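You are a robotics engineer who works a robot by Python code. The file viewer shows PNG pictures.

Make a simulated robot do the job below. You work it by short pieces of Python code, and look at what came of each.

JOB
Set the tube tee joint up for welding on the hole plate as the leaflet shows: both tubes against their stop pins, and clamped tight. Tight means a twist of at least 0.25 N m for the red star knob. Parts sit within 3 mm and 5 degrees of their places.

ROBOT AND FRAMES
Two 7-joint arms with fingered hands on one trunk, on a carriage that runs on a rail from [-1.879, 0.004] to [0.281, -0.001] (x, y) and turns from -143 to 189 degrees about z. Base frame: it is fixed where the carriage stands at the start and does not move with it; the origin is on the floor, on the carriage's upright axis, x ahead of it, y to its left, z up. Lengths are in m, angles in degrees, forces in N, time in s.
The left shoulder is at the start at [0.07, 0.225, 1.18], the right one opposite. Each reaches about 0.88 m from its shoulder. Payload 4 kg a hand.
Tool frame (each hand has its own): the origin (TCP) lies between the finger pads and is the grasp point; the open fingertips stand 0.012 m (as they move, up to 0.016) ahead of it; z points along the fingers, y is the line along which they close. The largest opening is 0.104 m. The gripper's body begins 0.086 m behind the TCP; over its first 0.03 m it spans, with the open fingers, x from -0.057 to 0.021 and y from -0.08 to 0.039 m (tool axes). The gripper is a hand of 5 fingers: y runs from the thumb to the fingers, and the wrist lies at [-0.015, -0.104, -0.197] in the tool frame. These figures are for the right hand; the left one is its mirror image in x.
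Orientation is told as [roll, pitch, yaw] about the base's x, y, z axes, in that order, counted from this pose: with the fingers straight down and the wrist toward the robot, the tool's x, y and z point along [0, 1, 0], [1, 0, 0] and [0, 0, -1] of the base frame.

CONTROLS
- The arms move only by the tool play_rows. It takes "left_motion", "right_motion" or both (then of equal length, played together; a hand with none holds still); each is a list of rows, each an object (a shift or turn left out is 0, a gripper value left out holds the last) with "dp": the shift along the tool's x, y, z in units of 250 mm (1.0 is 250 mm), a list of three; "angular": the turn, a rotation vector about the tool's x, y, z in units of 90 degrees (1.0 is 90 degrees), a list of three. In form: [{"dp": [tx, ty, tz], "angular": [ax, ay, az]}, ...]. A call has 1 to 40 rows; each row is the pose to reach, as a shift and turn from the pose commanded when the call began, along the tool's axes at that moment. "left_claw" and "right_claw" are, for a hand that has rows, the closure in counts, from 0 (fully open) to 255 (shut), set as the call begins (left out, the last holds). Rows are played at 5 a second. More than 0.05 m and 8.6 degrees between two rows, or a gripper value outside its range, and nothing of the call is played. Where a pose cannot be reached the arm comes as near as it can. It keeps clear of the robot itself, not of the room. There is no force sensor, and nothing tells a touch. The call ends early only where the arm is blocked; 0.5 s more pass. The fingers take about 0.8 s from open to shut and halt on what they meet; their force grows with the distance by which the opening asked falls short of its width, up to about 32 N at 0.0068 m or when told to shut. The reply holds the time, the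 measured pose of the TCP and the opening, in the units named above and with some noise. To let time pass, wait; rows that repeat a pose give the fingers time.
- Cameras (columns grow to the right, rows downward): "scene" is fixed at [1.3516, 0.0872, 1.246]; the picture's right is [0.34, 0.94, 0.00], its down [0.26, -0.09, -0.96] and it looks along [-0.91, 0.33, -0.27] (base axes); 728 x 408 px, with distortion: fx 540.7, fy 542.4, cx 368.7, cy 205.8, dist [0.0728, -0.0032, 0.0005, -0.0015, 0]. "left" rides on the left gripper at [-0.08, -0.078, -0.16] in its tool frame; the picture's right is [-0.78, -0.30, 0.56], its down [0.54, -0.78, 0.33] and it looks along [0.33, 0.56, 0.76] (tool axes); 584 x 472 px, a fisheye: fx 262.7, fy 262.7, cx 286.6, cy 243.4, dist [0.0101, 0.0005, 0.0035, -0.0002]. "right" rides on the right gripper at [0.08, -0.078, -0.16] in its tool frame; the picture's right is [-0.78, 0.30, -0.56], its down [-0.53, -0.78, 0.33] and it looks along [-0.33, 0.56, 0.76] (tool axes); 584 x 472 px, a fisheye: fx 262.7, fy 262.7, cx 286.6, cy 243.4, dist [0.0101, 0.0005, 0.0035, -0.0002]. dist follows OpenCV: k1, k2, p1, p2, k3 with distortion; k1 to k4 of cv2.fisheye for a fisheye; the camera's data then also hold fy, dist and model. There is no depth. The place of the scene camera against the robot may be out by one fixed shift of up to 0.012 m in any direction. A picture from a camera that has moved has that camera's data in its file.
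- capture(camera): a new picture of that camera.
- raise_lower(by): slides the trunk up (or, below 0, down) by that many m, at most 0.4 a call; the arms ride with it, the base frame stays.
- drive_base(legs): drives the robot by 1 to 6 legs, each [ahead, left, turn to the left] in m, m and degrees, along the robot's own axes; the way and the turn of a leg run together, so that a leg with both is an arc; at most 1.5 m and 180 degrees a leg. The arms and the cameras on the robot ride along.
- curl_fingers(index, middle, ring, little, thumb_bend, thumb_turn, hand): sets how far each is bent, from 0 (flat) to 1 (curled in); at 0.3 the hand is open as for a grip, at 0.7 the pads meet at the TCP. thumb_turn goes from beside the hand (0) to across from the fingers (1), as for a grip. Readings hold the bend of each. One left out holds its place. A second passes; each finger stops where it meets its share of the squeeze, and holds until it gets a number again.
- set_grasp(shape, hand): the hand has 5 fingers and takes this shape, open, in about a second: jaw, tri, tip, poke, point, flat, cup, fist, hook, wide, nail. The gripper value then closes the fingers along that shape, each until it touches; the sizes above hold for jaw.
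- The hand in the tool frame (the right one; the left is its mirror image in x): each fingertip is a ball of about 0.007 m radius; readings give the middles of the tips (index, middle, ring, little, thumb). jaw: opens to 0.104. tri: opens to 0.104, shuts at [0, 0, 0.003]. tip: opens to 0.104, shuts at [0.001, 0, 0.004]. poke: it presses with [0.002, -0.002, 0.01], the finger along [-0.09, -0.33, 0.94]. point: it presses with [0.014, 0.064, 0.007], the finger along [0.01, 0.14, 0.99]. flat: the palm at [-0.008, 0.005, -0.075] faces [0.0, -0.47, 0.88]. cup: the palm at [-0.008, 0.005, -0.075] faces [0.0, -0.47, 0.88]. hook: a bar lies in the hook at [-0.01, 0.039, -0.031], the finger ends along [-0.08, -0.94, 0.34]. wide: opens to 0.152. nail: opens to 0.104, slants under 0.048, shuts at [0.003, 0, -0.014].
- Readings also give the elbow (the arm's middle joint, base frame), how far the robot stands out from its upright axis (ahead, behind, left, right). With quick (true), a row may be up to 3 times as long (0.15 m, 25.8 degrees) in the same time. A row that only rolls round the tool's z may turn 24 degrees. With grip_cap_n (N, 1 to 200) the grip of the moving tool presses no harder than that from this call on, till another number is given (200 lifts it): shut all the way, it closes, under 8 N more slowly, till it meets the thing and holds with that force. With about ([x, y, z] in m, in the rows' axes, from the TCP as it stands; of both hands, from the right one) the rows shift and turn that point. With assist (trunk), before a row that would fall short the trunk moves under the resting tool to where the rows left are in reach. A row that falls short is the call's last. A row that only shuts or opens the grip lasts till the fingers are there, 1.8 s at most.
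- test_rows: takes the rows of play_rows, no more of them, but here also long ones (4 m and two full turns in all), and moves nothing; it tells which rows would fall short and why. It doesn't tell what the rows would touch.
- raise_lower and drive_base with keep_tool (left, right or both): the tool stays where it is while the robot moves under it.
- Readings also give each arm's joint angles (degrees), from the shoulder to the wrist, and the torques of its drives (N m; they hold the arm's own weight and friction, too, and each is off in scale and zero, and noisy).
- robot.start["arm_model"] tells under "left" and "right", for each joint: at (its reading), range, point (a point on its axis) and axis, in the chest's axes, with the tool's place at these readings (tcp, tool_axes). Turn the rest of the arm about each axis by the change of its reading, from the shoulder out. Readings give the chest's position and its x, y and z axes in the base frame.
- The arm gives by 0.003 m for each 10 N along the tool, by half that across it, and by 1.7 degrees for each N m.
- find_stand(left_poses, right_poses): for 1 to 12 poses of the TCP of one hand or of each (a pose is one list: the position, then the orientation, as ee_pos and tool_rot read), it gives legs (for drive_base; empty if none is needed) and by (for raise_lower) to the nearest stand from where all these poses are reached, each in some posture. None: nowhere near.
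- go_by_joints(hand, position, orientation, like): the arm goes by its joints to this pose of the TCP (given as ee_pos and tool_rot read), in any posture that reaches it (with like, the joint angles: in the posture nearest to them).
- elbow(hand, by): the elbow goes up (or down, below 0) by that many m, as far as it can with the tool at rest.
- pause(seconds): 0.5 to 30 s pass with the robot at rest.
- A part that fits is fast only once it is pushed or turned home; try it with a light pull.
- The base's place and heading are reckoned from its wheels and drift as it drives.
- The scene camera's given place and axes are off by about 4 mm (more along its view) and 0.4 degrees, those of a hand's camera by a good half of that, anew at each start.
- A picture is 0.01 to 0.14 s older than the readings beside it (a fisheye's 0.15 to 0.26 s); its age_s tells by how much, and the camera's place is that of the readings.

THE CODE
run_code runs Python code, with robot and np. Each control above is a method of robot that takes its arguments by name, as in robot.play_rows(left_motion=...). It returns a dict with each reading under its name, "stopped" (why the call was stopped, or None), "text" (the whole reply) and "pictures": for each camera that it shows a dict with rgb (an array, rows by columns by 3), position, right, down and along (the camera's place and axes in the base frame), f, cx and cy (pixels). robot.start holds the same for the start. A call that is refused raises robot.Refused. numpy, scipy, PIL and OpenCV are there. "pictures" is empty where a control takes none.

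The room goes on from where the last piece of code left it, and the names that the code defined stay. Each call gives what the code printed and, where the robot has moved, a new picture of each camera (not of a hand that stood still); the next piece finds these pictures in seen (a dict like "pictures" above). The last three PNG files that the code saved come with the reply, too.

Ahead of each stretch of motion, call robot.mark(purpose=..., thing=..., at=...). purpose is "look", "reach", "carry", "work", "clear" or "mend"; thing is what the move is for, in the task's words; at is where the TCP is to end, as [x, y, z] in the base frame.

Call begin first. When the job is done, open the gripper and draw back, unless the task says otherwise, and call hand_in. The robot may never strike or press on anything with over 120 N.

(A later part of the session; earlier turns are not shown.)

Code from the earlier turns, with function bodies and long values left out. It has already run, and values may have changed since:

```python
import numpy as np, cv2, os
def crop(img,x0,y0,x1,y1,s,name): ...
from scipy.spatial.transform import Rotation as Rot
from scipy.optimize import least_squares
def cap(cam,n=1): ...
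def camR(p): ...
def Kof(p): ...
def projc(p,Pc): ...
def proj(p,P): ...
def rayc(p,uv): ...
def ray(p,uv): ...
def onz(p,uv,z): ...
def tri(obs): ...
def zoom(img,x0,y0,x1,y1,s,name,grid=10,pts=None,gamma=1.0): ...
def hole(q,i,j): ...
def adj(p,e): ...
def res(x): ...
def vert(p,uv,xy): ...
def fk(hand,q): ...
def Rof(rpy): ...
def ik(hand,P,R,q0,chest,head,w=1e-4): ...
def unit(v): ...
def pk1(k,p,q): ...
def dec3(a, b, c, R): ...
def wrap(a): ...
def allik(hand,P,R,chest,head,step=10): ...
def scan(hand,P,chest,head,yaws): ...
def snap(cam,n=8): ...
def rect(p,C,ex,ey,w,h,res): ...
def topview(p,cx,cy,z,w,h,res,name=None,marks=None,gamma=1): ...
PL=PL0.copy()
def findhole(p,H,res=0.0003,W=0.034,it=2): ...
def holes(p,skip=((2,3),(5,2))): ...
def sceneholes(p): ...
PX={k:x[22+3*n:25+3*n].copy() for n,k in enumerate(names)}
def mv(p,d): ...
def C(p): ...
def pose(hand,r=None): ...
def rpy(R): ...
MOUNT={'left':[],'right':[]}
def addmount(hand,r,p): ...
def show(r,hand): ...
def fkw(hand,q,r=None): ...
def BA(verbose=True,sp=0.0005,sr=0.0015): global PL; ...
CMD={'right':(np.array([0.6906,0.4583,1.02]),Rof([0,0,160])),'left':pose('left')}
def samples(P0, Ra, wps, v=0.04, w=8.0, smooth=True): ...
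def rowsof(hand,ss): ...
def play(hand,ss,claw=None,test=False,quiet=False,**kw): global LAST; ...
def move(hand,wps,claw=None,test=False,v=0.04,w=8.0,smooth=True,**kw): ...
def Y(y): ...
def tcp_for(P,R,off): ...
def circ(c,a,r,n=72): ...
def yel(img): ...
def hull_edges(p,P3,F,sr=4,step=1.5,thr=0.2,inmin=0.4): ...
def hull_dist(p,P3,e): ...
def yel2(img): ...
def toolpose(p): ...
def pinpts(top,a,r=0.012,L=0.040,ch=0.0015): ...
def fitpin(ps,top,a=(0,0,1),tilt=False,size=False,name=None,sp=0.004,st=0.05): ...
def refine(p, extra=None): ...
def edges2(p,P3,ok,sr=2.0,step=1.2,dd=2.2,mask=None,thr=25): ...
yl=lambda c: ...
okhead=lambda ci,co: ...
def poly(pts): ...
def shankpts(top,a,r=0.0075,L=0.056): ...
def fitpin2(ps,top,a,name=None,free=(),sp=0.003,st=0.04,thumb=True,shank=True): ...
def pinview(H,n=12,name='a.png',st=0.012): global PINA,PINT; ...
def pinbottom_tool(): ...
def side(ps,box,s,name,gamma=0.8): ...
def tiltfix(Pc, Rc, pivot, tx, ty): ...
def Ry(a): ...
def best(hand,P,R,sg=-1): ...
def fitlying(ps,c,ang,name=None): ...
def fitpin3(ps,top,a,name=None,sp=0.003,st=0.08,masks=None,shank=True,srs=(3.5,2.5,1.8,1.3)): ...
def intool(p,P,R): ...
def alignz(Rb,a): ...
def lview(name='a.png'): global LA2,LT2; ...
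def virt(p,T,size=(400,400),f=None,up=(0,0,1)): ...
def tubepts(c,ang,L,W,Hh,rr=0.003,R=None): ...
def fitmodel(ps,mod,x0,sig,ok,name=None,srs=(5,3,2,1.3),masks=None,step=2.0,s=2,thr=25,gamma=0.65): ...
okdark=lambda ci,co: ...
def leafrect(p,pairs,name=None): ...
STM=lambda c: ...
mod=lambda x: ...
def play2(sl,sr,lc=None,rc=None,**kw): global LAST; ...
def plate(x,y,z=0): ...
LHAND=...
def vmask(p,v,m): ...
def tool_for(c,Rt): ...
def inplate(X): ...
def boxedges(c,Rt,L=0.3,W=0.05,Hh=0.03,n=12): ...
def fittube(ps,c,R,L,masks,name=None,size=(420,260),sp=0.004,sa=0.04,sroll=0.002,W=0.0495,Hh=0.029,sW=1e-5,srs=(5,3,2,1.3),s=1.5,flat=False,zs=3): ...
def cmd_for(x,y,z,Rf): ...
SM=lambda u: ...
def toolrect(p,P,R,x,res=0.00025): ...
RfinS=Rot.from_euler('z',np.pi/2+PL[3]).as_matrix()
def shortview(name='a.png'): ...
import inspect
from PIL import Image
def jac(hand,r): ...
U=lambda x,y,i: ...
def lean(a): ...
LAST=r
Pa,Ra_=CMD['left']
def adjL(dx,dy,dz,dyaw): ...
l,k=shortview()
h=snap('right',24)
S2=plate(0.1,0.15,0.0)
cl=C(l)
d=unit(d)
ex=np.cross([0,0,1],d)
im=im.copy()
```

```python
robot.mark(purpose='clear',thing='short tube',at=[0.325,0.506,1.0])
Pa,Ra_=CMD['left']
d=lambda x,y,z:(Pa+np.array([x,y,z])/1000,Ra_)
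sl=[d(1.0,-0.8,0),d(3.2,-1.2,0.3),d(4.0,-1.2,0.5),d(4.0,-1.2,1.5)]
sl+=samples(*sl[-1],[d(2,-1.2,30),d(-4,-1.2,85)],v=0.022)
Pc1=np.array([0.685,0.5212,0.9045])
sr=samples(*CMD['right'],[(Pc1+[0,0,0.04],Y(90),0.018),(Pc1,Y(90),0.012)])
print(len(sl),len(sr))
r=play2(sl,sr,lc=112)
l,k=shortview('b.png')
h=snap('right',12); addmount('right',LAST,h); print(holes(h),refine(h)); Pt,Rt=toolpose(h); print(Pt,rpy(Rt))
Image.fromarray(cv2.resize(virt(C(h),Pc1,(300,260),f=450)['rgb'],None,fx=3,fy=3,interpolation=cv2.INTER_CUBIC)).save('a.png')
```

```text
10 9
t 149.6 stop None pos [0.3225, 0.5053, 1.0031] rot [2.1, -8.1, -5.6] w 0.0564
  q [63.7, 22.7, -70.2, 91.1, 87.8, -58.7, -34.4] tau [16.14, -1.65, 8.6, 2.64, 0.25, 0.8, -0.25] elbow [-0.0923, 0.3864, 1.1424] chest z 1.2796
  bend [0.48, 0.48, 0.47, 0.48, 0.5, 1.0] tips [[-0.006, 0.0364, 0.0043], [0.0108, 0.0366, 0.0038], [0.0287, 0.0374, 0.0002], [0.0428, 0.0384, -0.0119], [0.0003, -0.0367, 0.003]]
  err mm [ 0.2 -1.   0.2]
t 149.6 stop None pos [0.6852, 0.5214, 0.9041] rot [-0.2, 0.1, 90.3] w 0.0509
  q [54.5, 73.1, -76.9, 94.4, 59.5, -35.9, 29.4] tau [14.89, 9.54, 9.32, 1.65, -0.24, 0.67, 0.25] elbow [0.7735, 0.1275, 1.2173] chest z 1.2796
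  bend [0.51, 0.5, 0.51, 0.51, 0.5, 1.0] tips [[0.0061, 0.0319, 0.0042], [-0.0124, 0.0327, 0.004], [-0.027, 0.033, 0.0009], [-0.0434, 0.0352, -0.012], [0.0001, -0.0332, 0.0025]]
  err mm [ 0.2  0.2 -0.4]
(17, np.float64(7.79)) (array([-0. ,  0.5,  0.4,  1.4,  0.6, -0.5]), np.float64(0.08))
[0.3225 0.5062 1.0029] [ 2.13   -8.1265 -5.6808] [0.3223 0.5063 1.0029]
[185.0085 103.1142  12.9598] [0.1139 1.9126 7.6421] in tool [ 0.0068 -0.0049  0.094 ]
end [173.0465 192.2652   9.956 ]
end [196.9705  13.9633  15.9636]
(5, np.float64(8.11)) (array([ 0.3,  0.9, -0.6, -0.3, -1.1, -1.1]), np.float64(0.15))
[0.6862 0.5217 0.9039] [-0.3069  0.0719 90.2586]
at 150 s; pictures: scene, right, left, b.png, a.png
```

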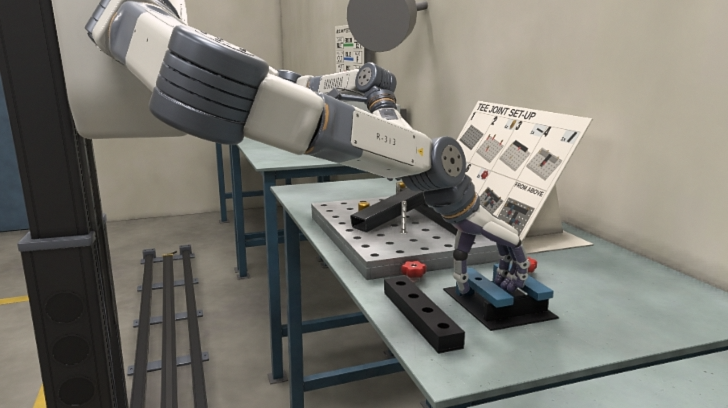

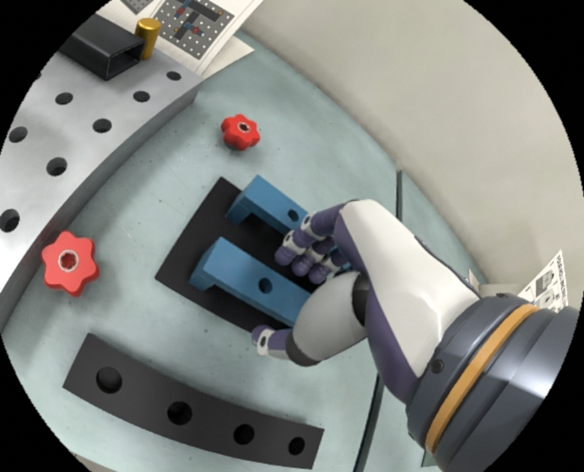

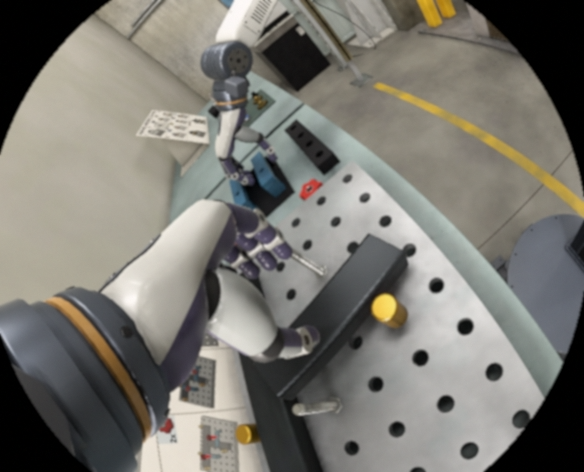

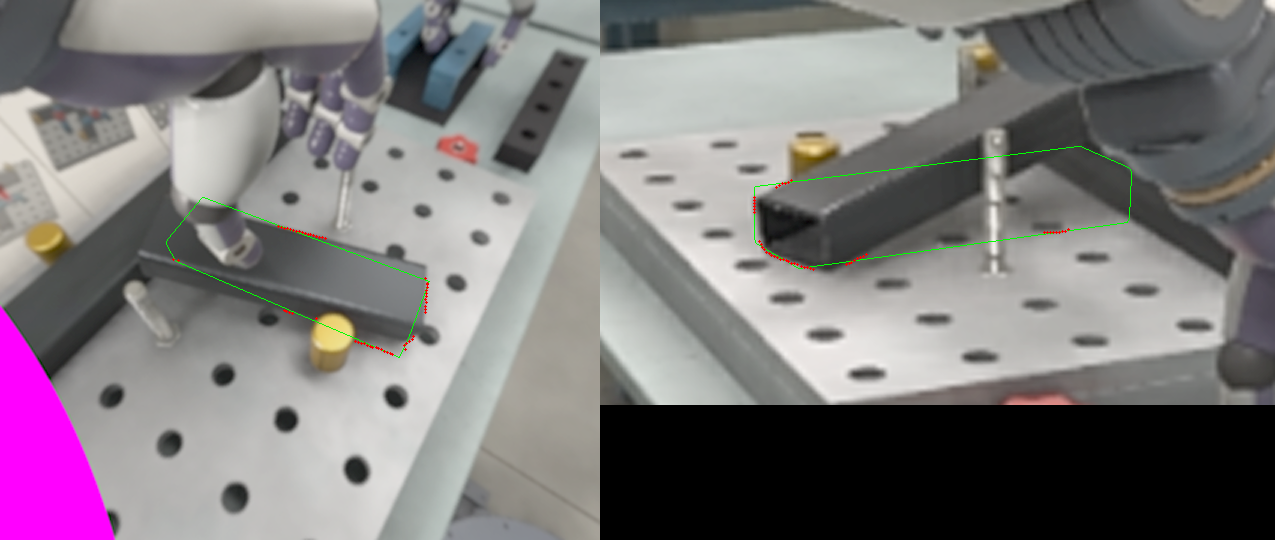

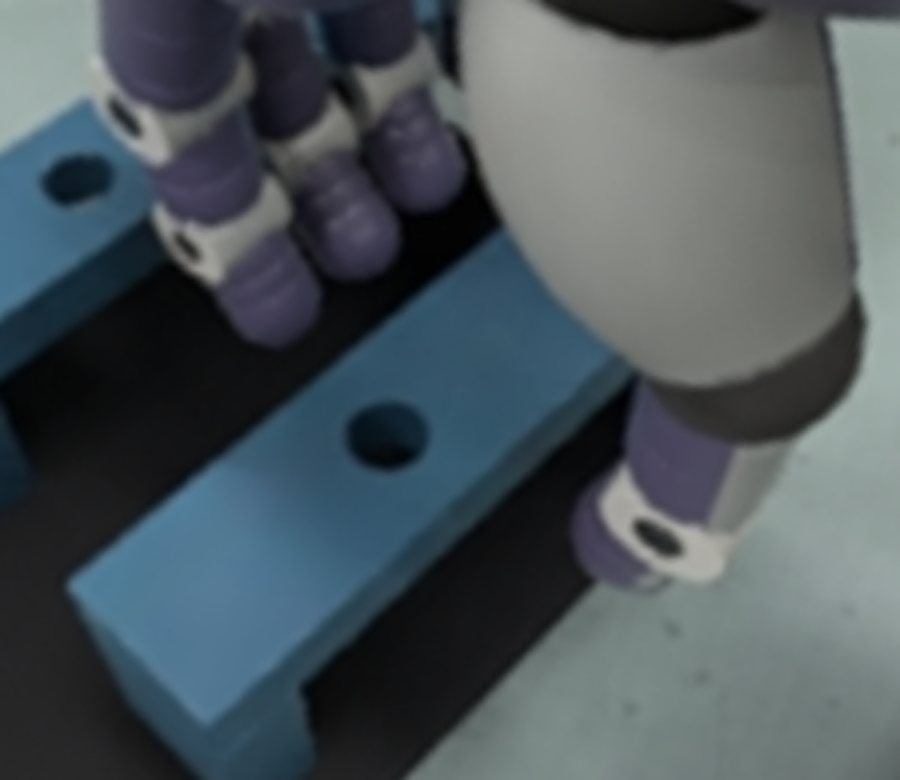

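```python
l=snap('left',20); addmount('left',LAST,l); print(holes(l),refine(l)); k=snap('scene',16)
v=virt(C(l),plate(0.17,0.12,0.02),(500,420),f=420)
zoom(v['rgb'],0,0,500,420,2.4,'a.png',grid=20,gamma=0.65)
zoom(k['rgb'],335,165,455,245,9,'b.png',grid=10,gamma=0.75)
```

```text
(17, np.float64(7.79)) (array([-0.1,  0.5,  0.4,  1.4,  0.6, -0.5]), np.float64(0.08))
at 150 s; pictures: a.png, b.png
```

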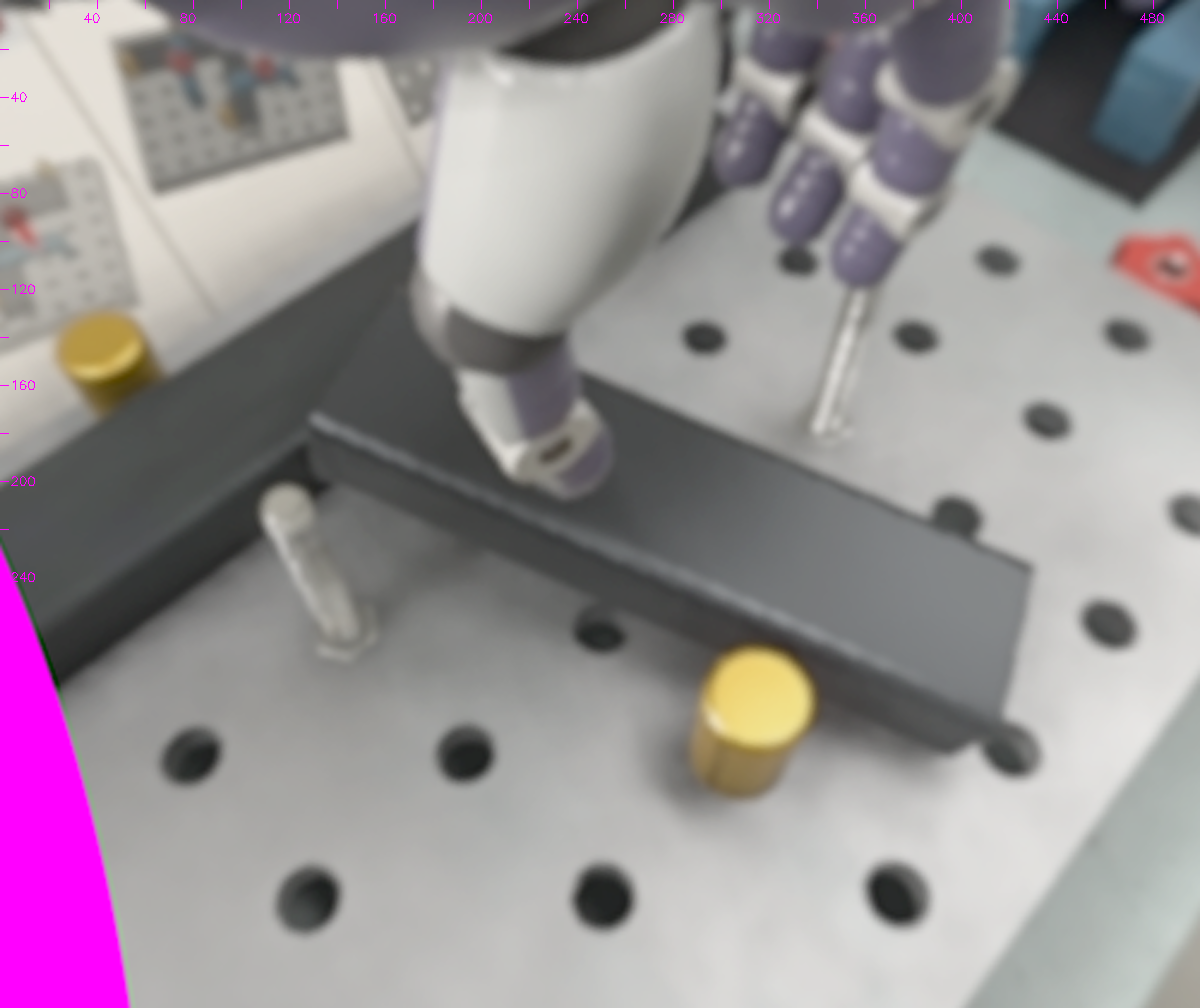

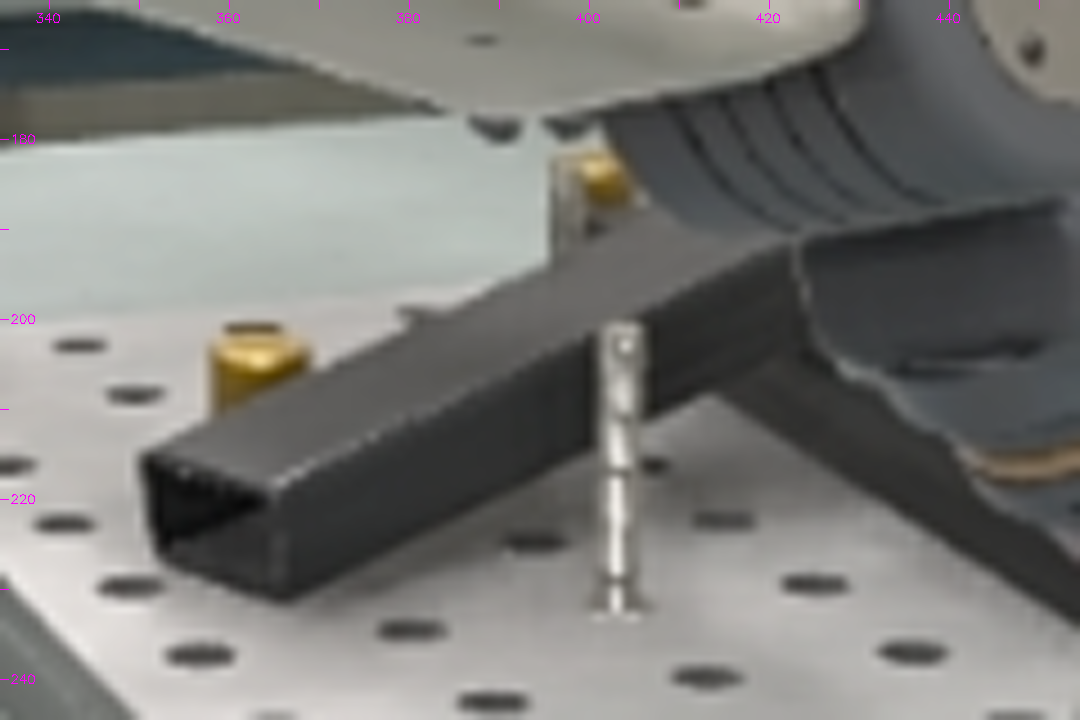

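```python
UL=lambda x,y:np.array([(x+.5)/2.4-.5,(y+.5)/2.4-.5]); US=lambda x,y:np.array([335+(x+.5)/9-.5,165+(y+.5)/9-.5])
ck=C(k)
obs=[(v,UL(1033,568),(-1,1,1)),(v,UL(1000,718),(-1,-1,1)),(v,UL(950,752),(-1,-1,-1)),(v,UL(312,415),(1,-1,1)),
     (ck,US(142,457),(-1,-1,1)),(ck,US(277,492),(-1,1,1)),(ck,US(283,602),(-1,1,-1)),(ck,US(155,560),(-1,-1,-1)),(ck,US(795,243),(1,1,1))]
print(RfinS)
def resT(x):
    R=RfinS@Rot.from_rotvec(x[3:]).as_matrix()
    return np.concatenate([proj(p,x[:3]+R@np.array([s[0]*0.09,-s[1]*0.0245,s[2]*0.0142]))[0]-uv for p,uv,s in obs])
f=least_squares(resT,np.r_[plate(0.18,0.105,0.03),0,0,0]); print(f.fun.round(1))
c0=f.x[:3]; R0=RfinS@Rot.from_rotvec(f.x[3:]).as_matrix(); print(inplate(c0),Rot.from_matrix(RfinS.T@R0).as_euler('xyz',degrees=True))
cS,RS=fittube([C(l),C(k)],c0,R0,0.18,[lambda u:LHAND(u) or u[0]<300,lambda u:398<u[0]<408 or u[0]>412 or u[1]<195],'a.png',size=(400,360),W=0.0491,Hh=0.0277,srs=(4,3,2),sroll=0.04)
print(inplate(cS),Rot.from_matrix(RfinS.T@RS).as_euler('xyz',degrees=True))
for s in(1,-1):
    for t in (1,-1): print('bottom corner',s,t,inplate(cS+RS@np.array([s*0.09,t*0.025,-0.015])))
im=topview(C(l),*plate(0.13,0.17)[:2],PL[2]+0.0295,0.30,0.2,0.0003,'b.png',gamma=0.6,marks=[plate(x,y) for x in (0.012,0.05,0.09,0.13,0.312) for y in (0.188,0.238)])
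```

```text
[[ 0.0027 -1.      0.    ]
 [ 1.      0.0027  0.    ]
 [ 0.      0.      1.    ]]
[ 0.4 -4.6  1.2  2.4 -1.3  2.6 -0.1 -0.1 -0.2 -0.8  0.6  1.4  1.3  1.8 -0.2  0.1  2.8  0.1]
[176.3353  99.9265  29.1222] [ 1.8968 -9.6104 22.2582]
[175.034   99.2027  30.2493] [-0.5558 -9.7586 22.3758]
bottom corner 1 1 [117.3031 174.15    30.4828]
bottom corner 1 -1 [163.5676 193.107   30.9608]
bottom corner -1 1 [184.8339  10.1111  -0.0267]
bottom corner -1 -1 [231.0984  29.0681   0.4513]
at 150 s; pictures: a.png, b.png
```

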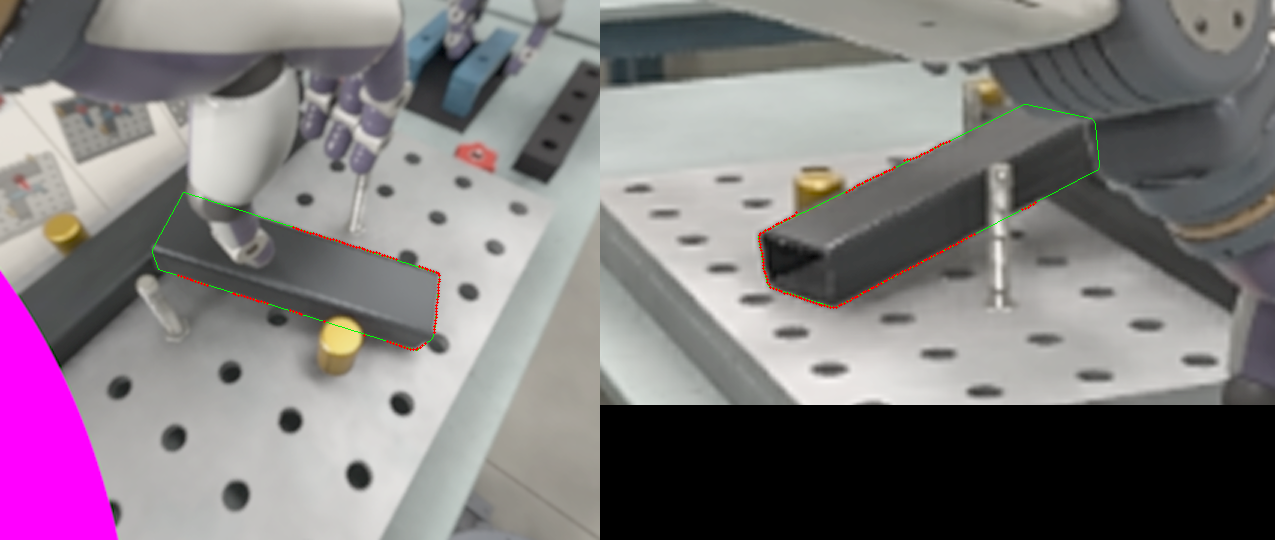

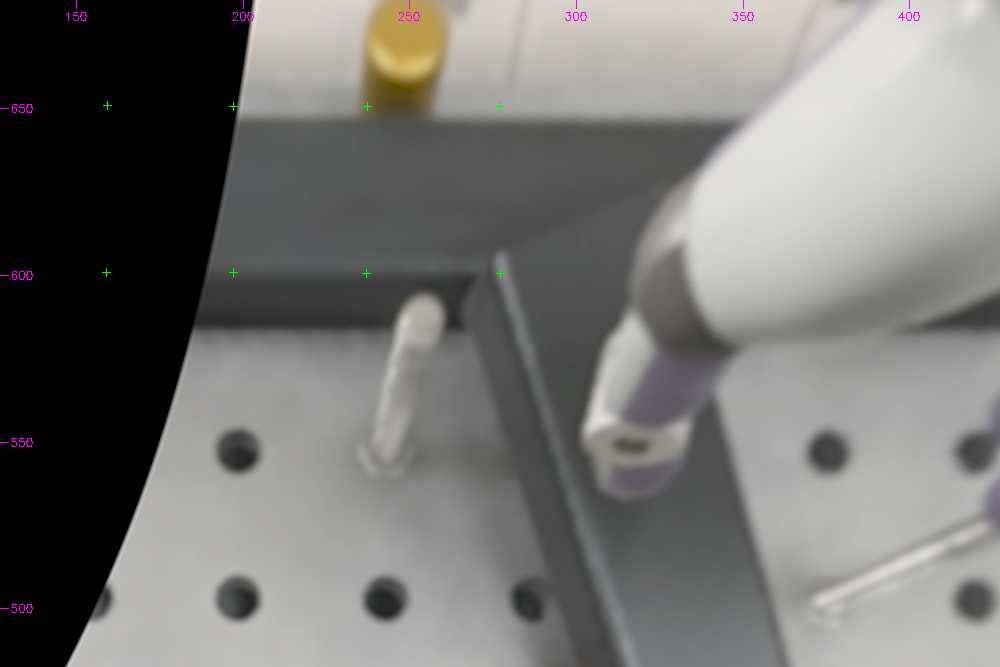

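```python
TR0=np.diag([1.,-1,-1])
ax=RS[:,0]
RSg=RfinS@Rot.from_euler('xyz',[0,-9.76,22.4],degrees=True).as_matrix()
Rg=Rot.from_rotvec(-np.radians(6)*RSg[:,0]).as_matrix()@RSg@TR0
Pg=cS+0.032*RSg[:,0]-Rg@np.array([0,0,0.004])+np.array([-0.0004,0.0003,0.0005])
print(inplate(Pg),rpy(Rg))
for nm,t in dict(thumb=[0,-0.046,0.003],index=[-0.006,0.046,0.004],mid=[0.011,0.046,0.004],ring=[0.028,0.046,0],little=[0.043,0.046,-0.015],iknuck=[-0.006,0.066,-0.04]).items(): print(nm,inplate(Pg+Rg@np.array(t)).round())
robot.mark(purpose='mend',thing='short tube',at=Pg.tolist())
wps=[(Pg-Rg[:,2]*0.05,Rg,0.02),(Pg,Rg,0.012)]
move('left',wps,test=True,w=7)
r=move('left',wps,claw=70,w=7)
l=snap('left',12); addmount('left',LAST,l); print(holes(l),refine(l)); k=snap('scene',8)
P,R=toolpose(l); print(P,rpy(R),CMD['left'][0])
c2,R2=fittube([C(l),C(k)],cS,RS,0.18,[lambda u:LHAND(u) or u[0]<300,lambda u:378<u[0] or u[1]<195],'a.png',size=(400,360),W=0.0491,Hh=0.0277,srs=(4,3,2),sroll=0.01,sa=0.01)
print(inplate(c2),Rot.from_matrix(RfinS.T@R2).as_euler('xyz',degrees=True),R.T@(c2-P))
```

```text
[162.4859 127.8761  40.0945] [ 164.7375   14.4576 -137.6102]
thumb [120. 112.  32.]
index [207. 140.  40.]
mid [201. 155.  43.]
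ring [195. 170.  50.]
little [188. 181.  67.]
iknuck [225. 139.  85.]
11 rows: every row is in reach
left fingertips at the last pose, as now bent (base frame): [[0.346, 0.548, 0.935], [0.339, 0.564, 0.938], [0.334, 0.579, 0.945], [0.329, 0.591, 0.959], [0.276, 0.527, 0.929]]
t 152.1 stop None pos [0.3101, 0.5408, 0.9366] rot [9.6, -5.8, 20.9] w 0.0736
  q [57.9, 23.9, -76.3, 96.7, 47.9, -50.7, 5.3] tau [15.56, -1.64, 8.45, 3.61, -0.51, 0.98, -0.18] elbow [-0.1035, 0.3664, 1.1134] chest z 1.2799
  bend [0.41, 0.41, 0.41, 0.42, 0.42, 0.99] tips [[-0.0063, 0.0445, 0.0032], [0.0107, 0.045, 0.0041], [0.0277, 0.0449, 0.0002], [0.0431, 0.0464, -0.0145], [-0.0001, -0.0461, 0.003]]
  err mm [0.7 0.4 0. ] deg [  95.76 -142.67  -39.13] rows 11
(17, np.float64(7.82)) (array([ 0. , -1.1,  2.6, -0.1, -1.2,  0.3]), np.float64(0.12))
[0.3049 0.533  0.9481] [ 164.9526   14.4985 -137.8782] [0.3094 0.5404 0.9366]
[174.8589  99.2698  30.081 ] [-0.232  -9.7607 22.3804] [-0.0293  0.0058  0.0176]
at 152 s; pictures: scene, left, a.png
```

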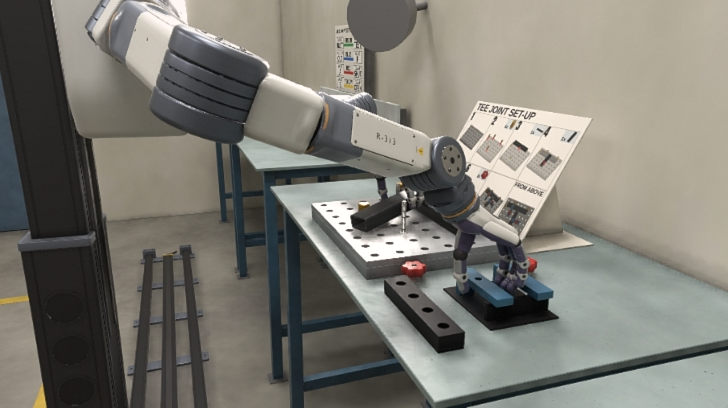

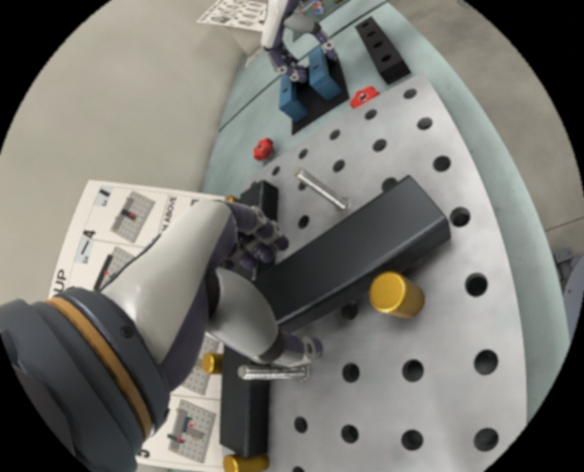

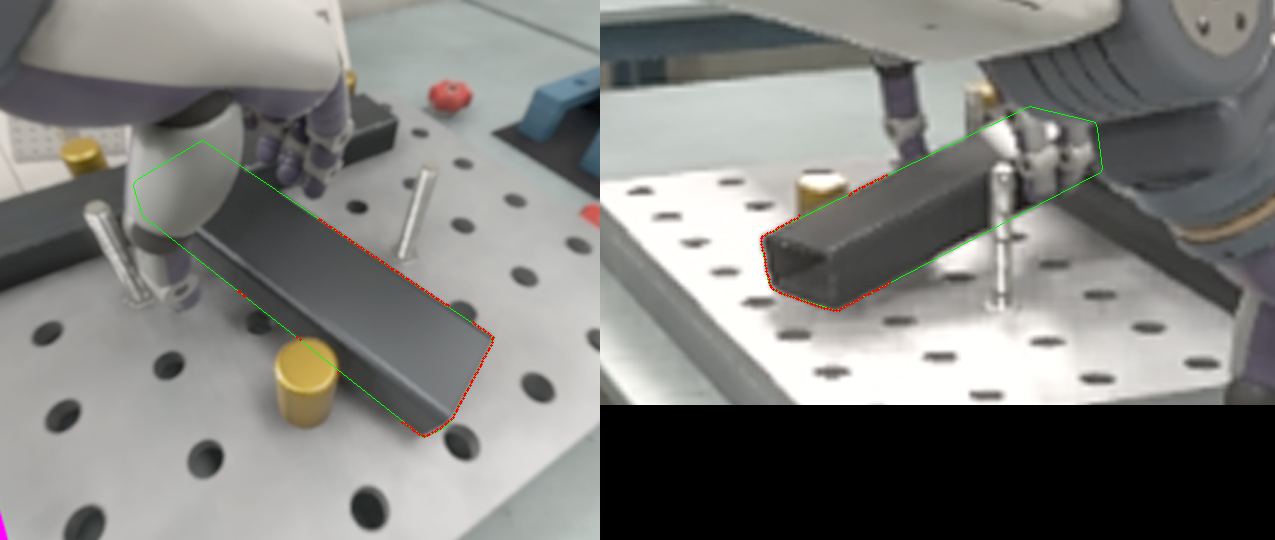

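```python
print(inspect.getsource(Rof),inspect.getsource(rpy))
R0=np.array([[0,1.,0],[1,0,0],[0,0,-1]])
MOUNT['left'].pop()
print(np.ptp([m[0] for m in MOUNT['left']],axis=0))
used=set()
import types
def names(co):
    s=set(co.co_names)
    for c in co.co_consts:
        if isinstance(c,types.CodeType): s|=names(c)
    return s
for n in ['snap','C','holes','refine','addmount','toolpose','plate','inplate','proj','ray','onz','tri','zoom','topview','rect','virt','fitmodel','fittube','circ','Y','Rof','rpy','samples','move','play','play2','pose','show','allik','best','findhole','edges2','hull_dist','adj','mv','hole','vmask','LHAND','THUMB','projc','rayc','dec3','fitpin3']:
    used|={x for x in names(globals()[n].__code__) if x in globals() and not callable(globals()[x]) and not isinstance(globals()[x],types.ModuleType)}
print(used)
addmount('left',LAST,l); P,R=toolpose(l); print(P,rpy(R),CMD['left'][0],rpy(CMD['left'][1]),R.T@(c2-P))
```

```text
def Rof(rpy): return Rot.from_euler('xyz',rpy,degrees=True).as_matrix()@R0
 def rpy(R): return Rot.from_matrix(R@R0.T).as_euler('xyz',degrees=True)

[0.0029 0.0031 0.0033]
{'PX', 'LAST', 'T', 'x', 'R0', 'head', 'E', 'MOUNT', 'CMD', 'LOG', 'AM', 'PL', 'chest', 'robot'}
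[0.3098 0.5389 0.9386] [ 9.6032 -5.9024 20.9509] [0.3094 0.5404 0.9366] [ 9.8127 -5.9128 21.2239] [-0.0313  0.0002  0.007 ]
at 152 s; pictures: none, as the robot has not moved
```

```python
Pa,Ra_=CMD['left']; Pb=Pa+Ra_[:,2]*0.002
r=play('left',[(Pb,Ra_)]*9,claw=255)
def tubeview(c,Rt,name='a.png',sm=378,sroll=0.01,sa=0.04):
    l=snap('left',12); addmount('left',LAST,l); print(holes(l),refine(l)); k=snap('scene',8)
    P,R=toolpose(l); print('tool',P,rpy(R),'cmd',CMD['left'][0],rpy(CMD['left'][1]))
    c2,R2=fittube([C(l),C(k)],c,Rt,0.18,[lambda u:LHAND(u) or u[0]<300,lambda u:sm<u[0] or u[1]<195],name,size=(400,360),W=0.0491,Hh=0.0277,srs=(6,4,3,2),sroll=sroll,sa=sa)
    print('tube',inplate(c2),Rot.from_matrix(RfinS.T@R2).as_euler('xyz',degrees=True),'in tool',R.T@(c2-P))
    for s in(1,-1): print('end',inplate(c2+s*0.09*R2[:,0]))
    return c2,R2,P,R,l,k
c2,R2,P,R,l,k=tubeview(cS,RS)
```

```text
t 154.1 stop None pos [0.3091, 0.5398, 0.9347] rot [9.6, -5.7, 20.9] w 0.0389
  q [57.8, 24.0, -76.3, 96.6, 48.0, -50.5, 5.0] tau [15.61, -2.13, 8.05, 3.28, -0.36, 0.9, -0.11] elbow [-0.1035, 0.3664, 1.1134] chest z 1.28
  bend [0.53, 0.53, 0.53, 0.47, 0.55, 1.0] tips [[-0.0052, 0.0289, 0.003], [0.0106, 0.0294, 0.0047], [0.0283, 0.0295, 0.0], [0.0434, 0.0382, -0.011], [0.0005, -0.0292, 0.0035]]
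  err mm [-0.4 -0.9  0.1] deg [-0.27  0.12 -0.35] rows 9
(17, np.float64(7.97)) (array([ 0.8, -0.5, -0.4, -0.7, -0.5,  0.5]), np.float64(0.08))
tool [0.309  0.5397 0.9345] [ 9.6317 -5.7814 20.8843] cmd [0.3095 0.5407 0.9346] [ 9.8127 -5.9128 21.2239]
tube [174.2812  99.2607  30.1091] [-1.7875 -9.1165 23.0104] in tool [-0.0314  0.0005  0.0029]
end [139.5447 181.0533  44.369 ]
end [209.0177  17.468   15.8493]
at 154 s; pictures: scene, left, a.png
```

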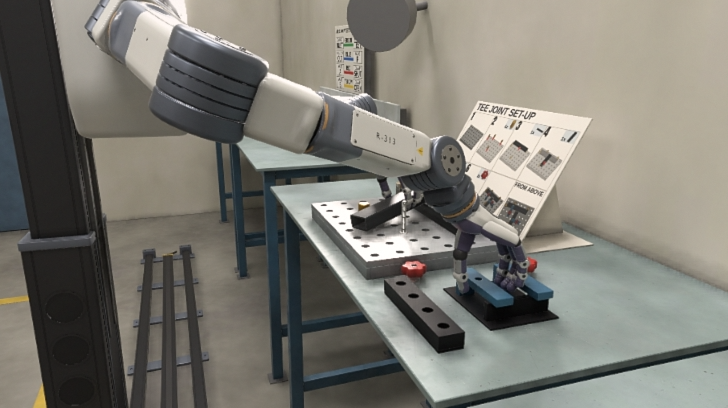

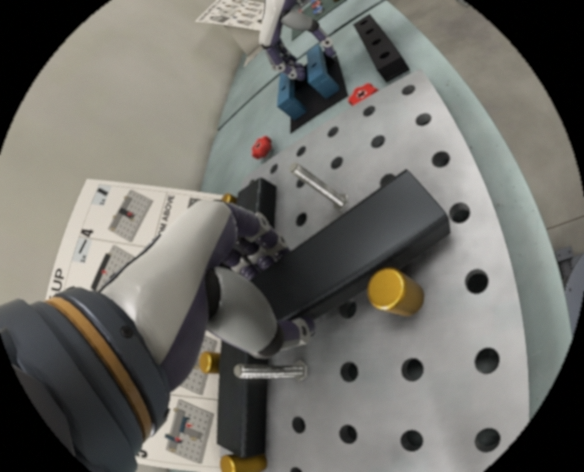

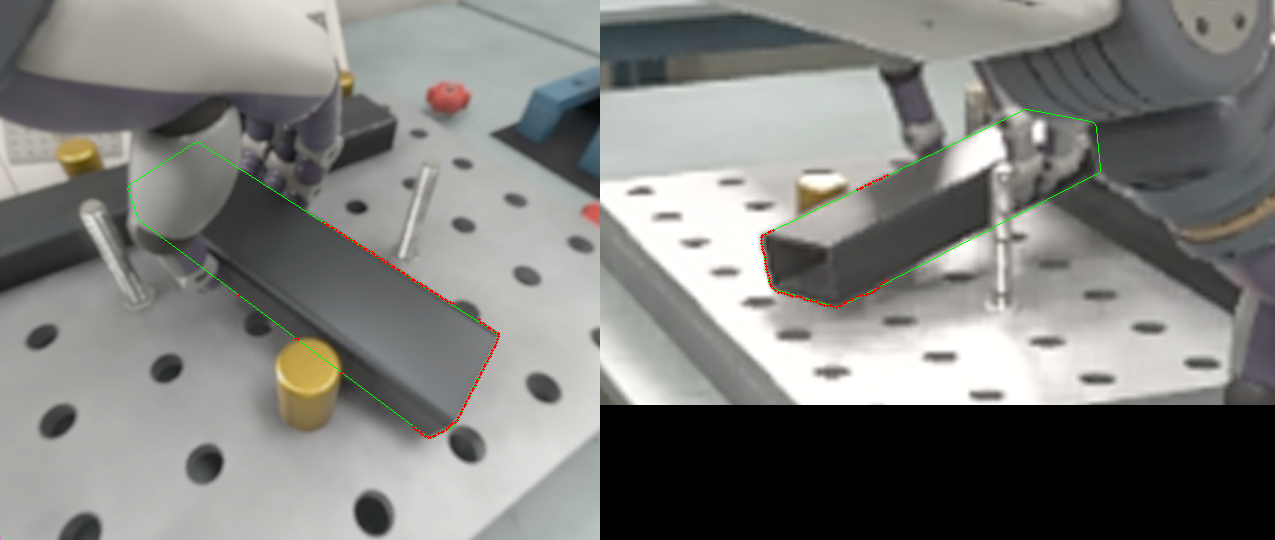

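```python
def rel(c,Rt,hand='left'):
    Pc,Rc=CMD[hand]; return Rc.T@(c-Pc),Rc.T@Rt
def cmdS(x,y,z,yaw=0,pitch=0,roll=0):
    Rt=RfinS@Rot.from_euler('xyz',[roll,pitch,yaw],degrees=True).as_matrix(); Rw=Rt@REL[1].T
    return plate(x/1e3,y/1e3,z/1e3)-Rw@REL[0],Rw
REL=rel(c2,R2)
wps=[cmdS(175,98.5,37,22.5,-8.5,-1.5)+(0.005,),cmdS(189,91.5,37,3,-7)+(0.01,),cmdS(191,93,21,0,0)+(0.008,)]
robot.mark(purpose='carry',thing='short tube',at=wps[-1][0].tolist())
print(rpy(wps[-1][1]))
r=move('left',wps,w=5)
c2,R2,P,R,l,k=tubeview(plate(0.191,0.093,0.02),RfinS)
```

```text
[ 0.6267 -4.3089 -0.8238]
t 156.4 stop None pos [0.3387, 0.5374, 0.9193] rot [0.4, -4.2, -0.8] w 0.0379
  q [61.9, 16.0, -76.6, 76.3, 86.0, -53.0, -37.4] tau [20.12, -2.56, 10.08, 4.14, 0.52, 1.14, -0.18] elbow [-0.0547, 0.3869, 1.128] chest z 1.2812
  bend [0.53, 0.53, 0.54, 0.47, 0.55, 1.0] tips [[-0.0055, 0.0296, 0.0042], [0.0106, 0.0294, 0.0047], [0.0283, 0.0295, 0.0], [0.0423, 0.0377, -0.011], [-0.0007, -0.0289, 0.0027]]
  err mm [ 0.1 -0.2 -1.1] deg [-0.22  0.11  0.01] rows 10
(12, np.float64(7.89)) (array([ 0.5, -0.3,  0.2,  0.9, -1.8,  3.6]), np.float64(0.43))
tool [0.3393 0.5377 0.9203] [ 0.3861 -4.3061 -0.6334] cmd [0.3386 0.5376 0.9204] [ 0.6267 -4.3089 -0.8238]
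tube [193.6828  93.3311  19.3515] [-0.3875 -2.0096  2.6363] in tool [-0.032   0.0013  0.0044]
end [189.5457 183.1805  22.5075]
end [197.8199   3.4816  16.1955]
at 156 s; pictures: scene, left, a.png
```

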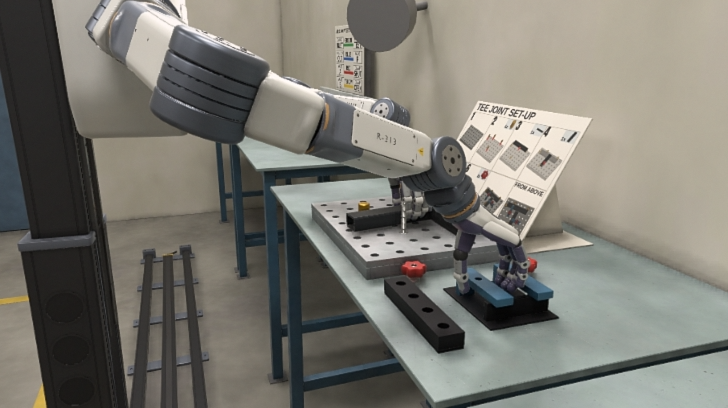

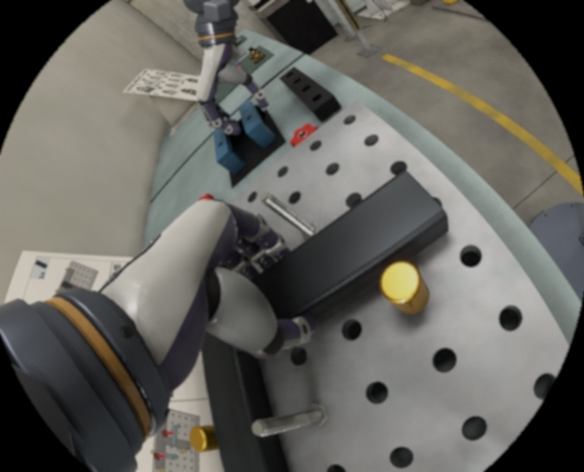

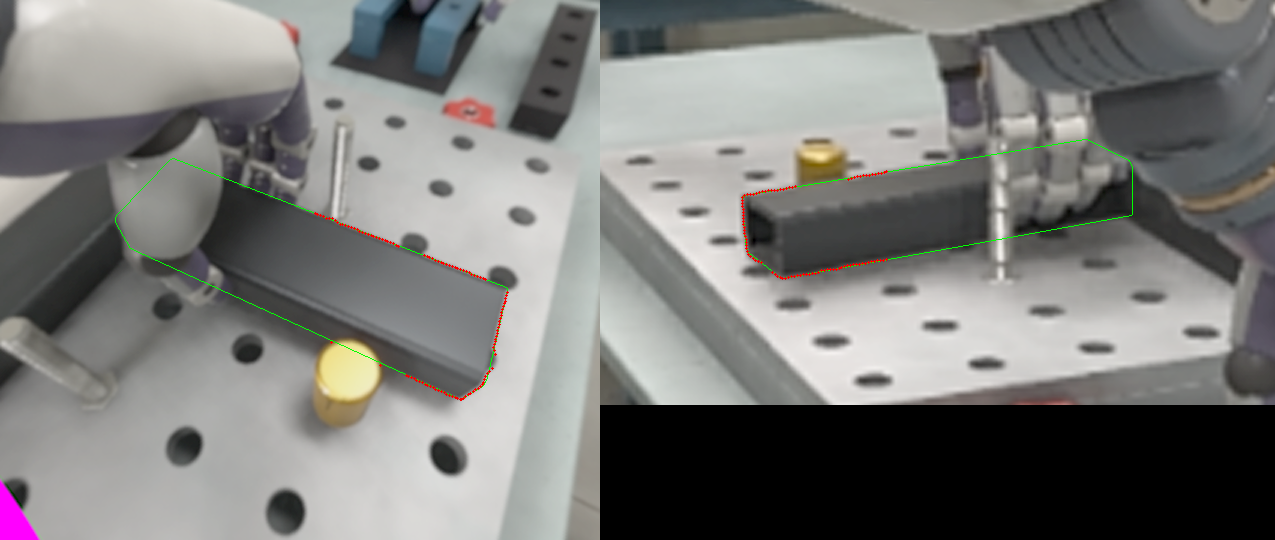

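```python
REL=rel(c2,R2)
ss=[cmdS(191,94.5,19,1.2,-1),cmdS(188.8,96,17.5),cmdS(187.8,97.5,16.5),cmdS(187.4,98.4,15.3),cmdS(187.4,98.5,14.2)]
robot.mark(purpose='carry',thing='short tube',at=ss[-1][0].tolist())
r=play('left',ss)
c2,R2,P,R,l,k=tubeview(plate(0.187,0.098,0.015),RfinS,sm=398)
```

```text
t 157.6 stop None pos [0.3343, 0.5415, 0.9161] rot [-1.3, -4.2, -3.2] w 0.0379
  q [61.7, 14.7, -75.4, 72.0, 90.0, -55.9, -43.6] tau [17.85, -1.06, 8.28, 2.73, -0.13, 0.85, -0.3] elbow [-0.0453, 0.3874, 1.126] chest z 1.2801
  bend [0.53, 0.53, 0.54, 0.47, 0.55, 1.0] tips [[-0.0049, 0.0295, 0.004], [0.0106, 0.0294, 0.0047], [0.0264, 0.0296, 0.0009], [0.0423, 0.0377, -0.011], [-0.0007, -0.0289, 0.0027]]
  err mm [ 0.5 -1.4  2. ] deg [ 0.1  -0.17  0.11] rows 5
(13, np.float64(7.98)) (array([ 0.7, -0.5,  0.3, -0.5, -0.1,  0.2]), np.float64(0.12))
tool [0.335  0.5417 0.9159] [-1.3033 -4.1246 -3.2735] cmd [0.3338 0.5429 0.9141] [-1.4069 -4.0352 -3.3054]
tube [187.9284  97.6749  15.6401] [ 0.5337  0.0151 -0.8226] in tool [-0.0315  0.0013  0.0046]
end [189.2205 187.6656  15.6164]
end [186.6362   7.6842  15.6638]
at 158 s; pictures: scene, left, a.png
```

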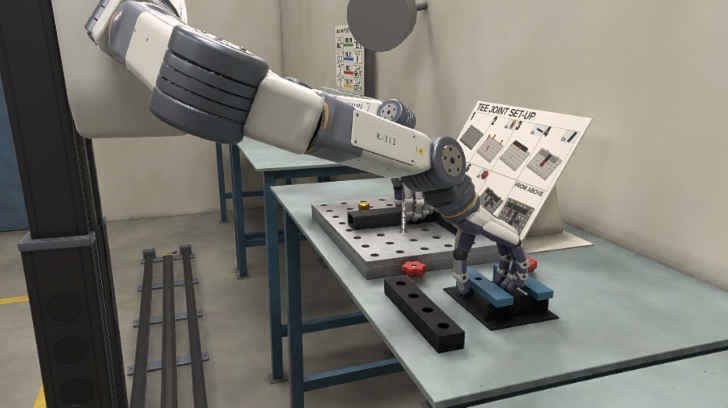

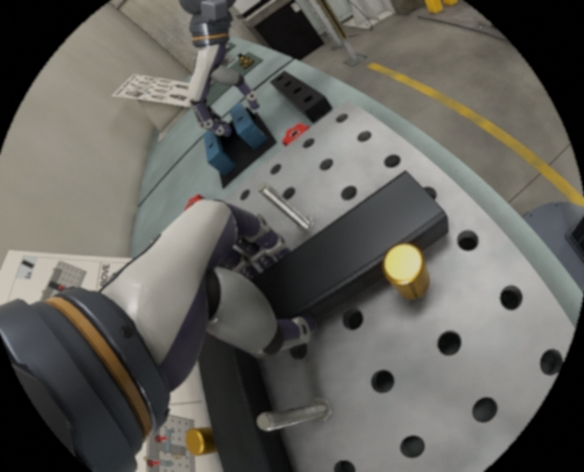

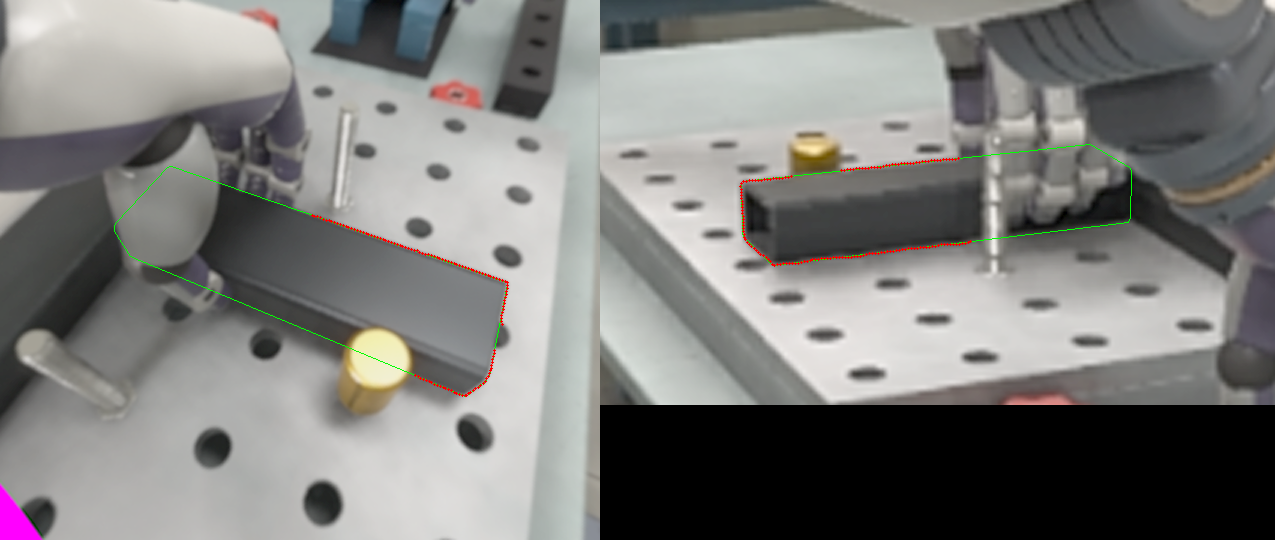

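```python
r=play('left',[cmdS(186.9,97.6,14.2,0.5),cmdS(186.7,98.2,13.8,0.8)],quiet=True)
robot.mark(purpose='clear',thing='short tube',at=cmdS(187,97.6,15.5,0.8)[0].tolist())
r=play('left',[cmdS(186.8,98.0,14.3,0.8),cmdS(187,97.6,15.0,0.8),cmdS(187,97.6,15.5,0.8),cmdS(187,97.6,15.5,0.8)],claw=95)
c2,R2,P,R,l,k=tubeview(plate(0.187,0.098,0.015),RfinS,sm=398)
```

```text
err mm [ 1.1 -0.9  1.7] deg [0.22 0.23 0.12] rows 2
t 159.8 stop None pos [0.3329, 0.5421, 0.9146] rot [-1.3, -4.0, -2.7] w 0.0674
  q [61.6, 15.0, -75.5, 72.4, 89.4, -55.5, -42.7] tau [17.96, -2.33, 8.13, 3.57, 0.31, 0.63, -0.22] elbow [-0.0472, 0.3841, 1.1271] chest z 1.2801
  bend [0.44, 0.44, 0.45, 0.45, 0.44, 0.99] tips [[-0.0052, 0.0398, 0.0038], [0.0116, 0.04, 0.0032], [0.0276, 0.041, 0.0008], [0.042, 0.0422, -0.0119], [0.0011, -0.0411, 0.003]]
  err mm [-0.1  0.1 -0.8] deg [ 0.11  0.03 -0.19] rows 4
(13, np.float64(7.95)) (array([ 0.8, -1.2,  0.2, -1.6, -0.8,  1. ]), np.float64(0.09))
tool [0.3339 0.5414 0.9143] [-1.3168 -3.9968 -2.5878] cmd [0.333  0.542  0.9154] [-1.4069 -4.0352 -2.5054]
tube [187.6352  97.5678  14.1425] [ 0.1177  0.4124 -0.561 ] in tool [-0.0313  0.0017  0.0046]
end [188.5163 187.5611  13.4946]
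end [186.7541   7.5744  14.7903]
at 160 s; pictures: scene, left, a.png
```

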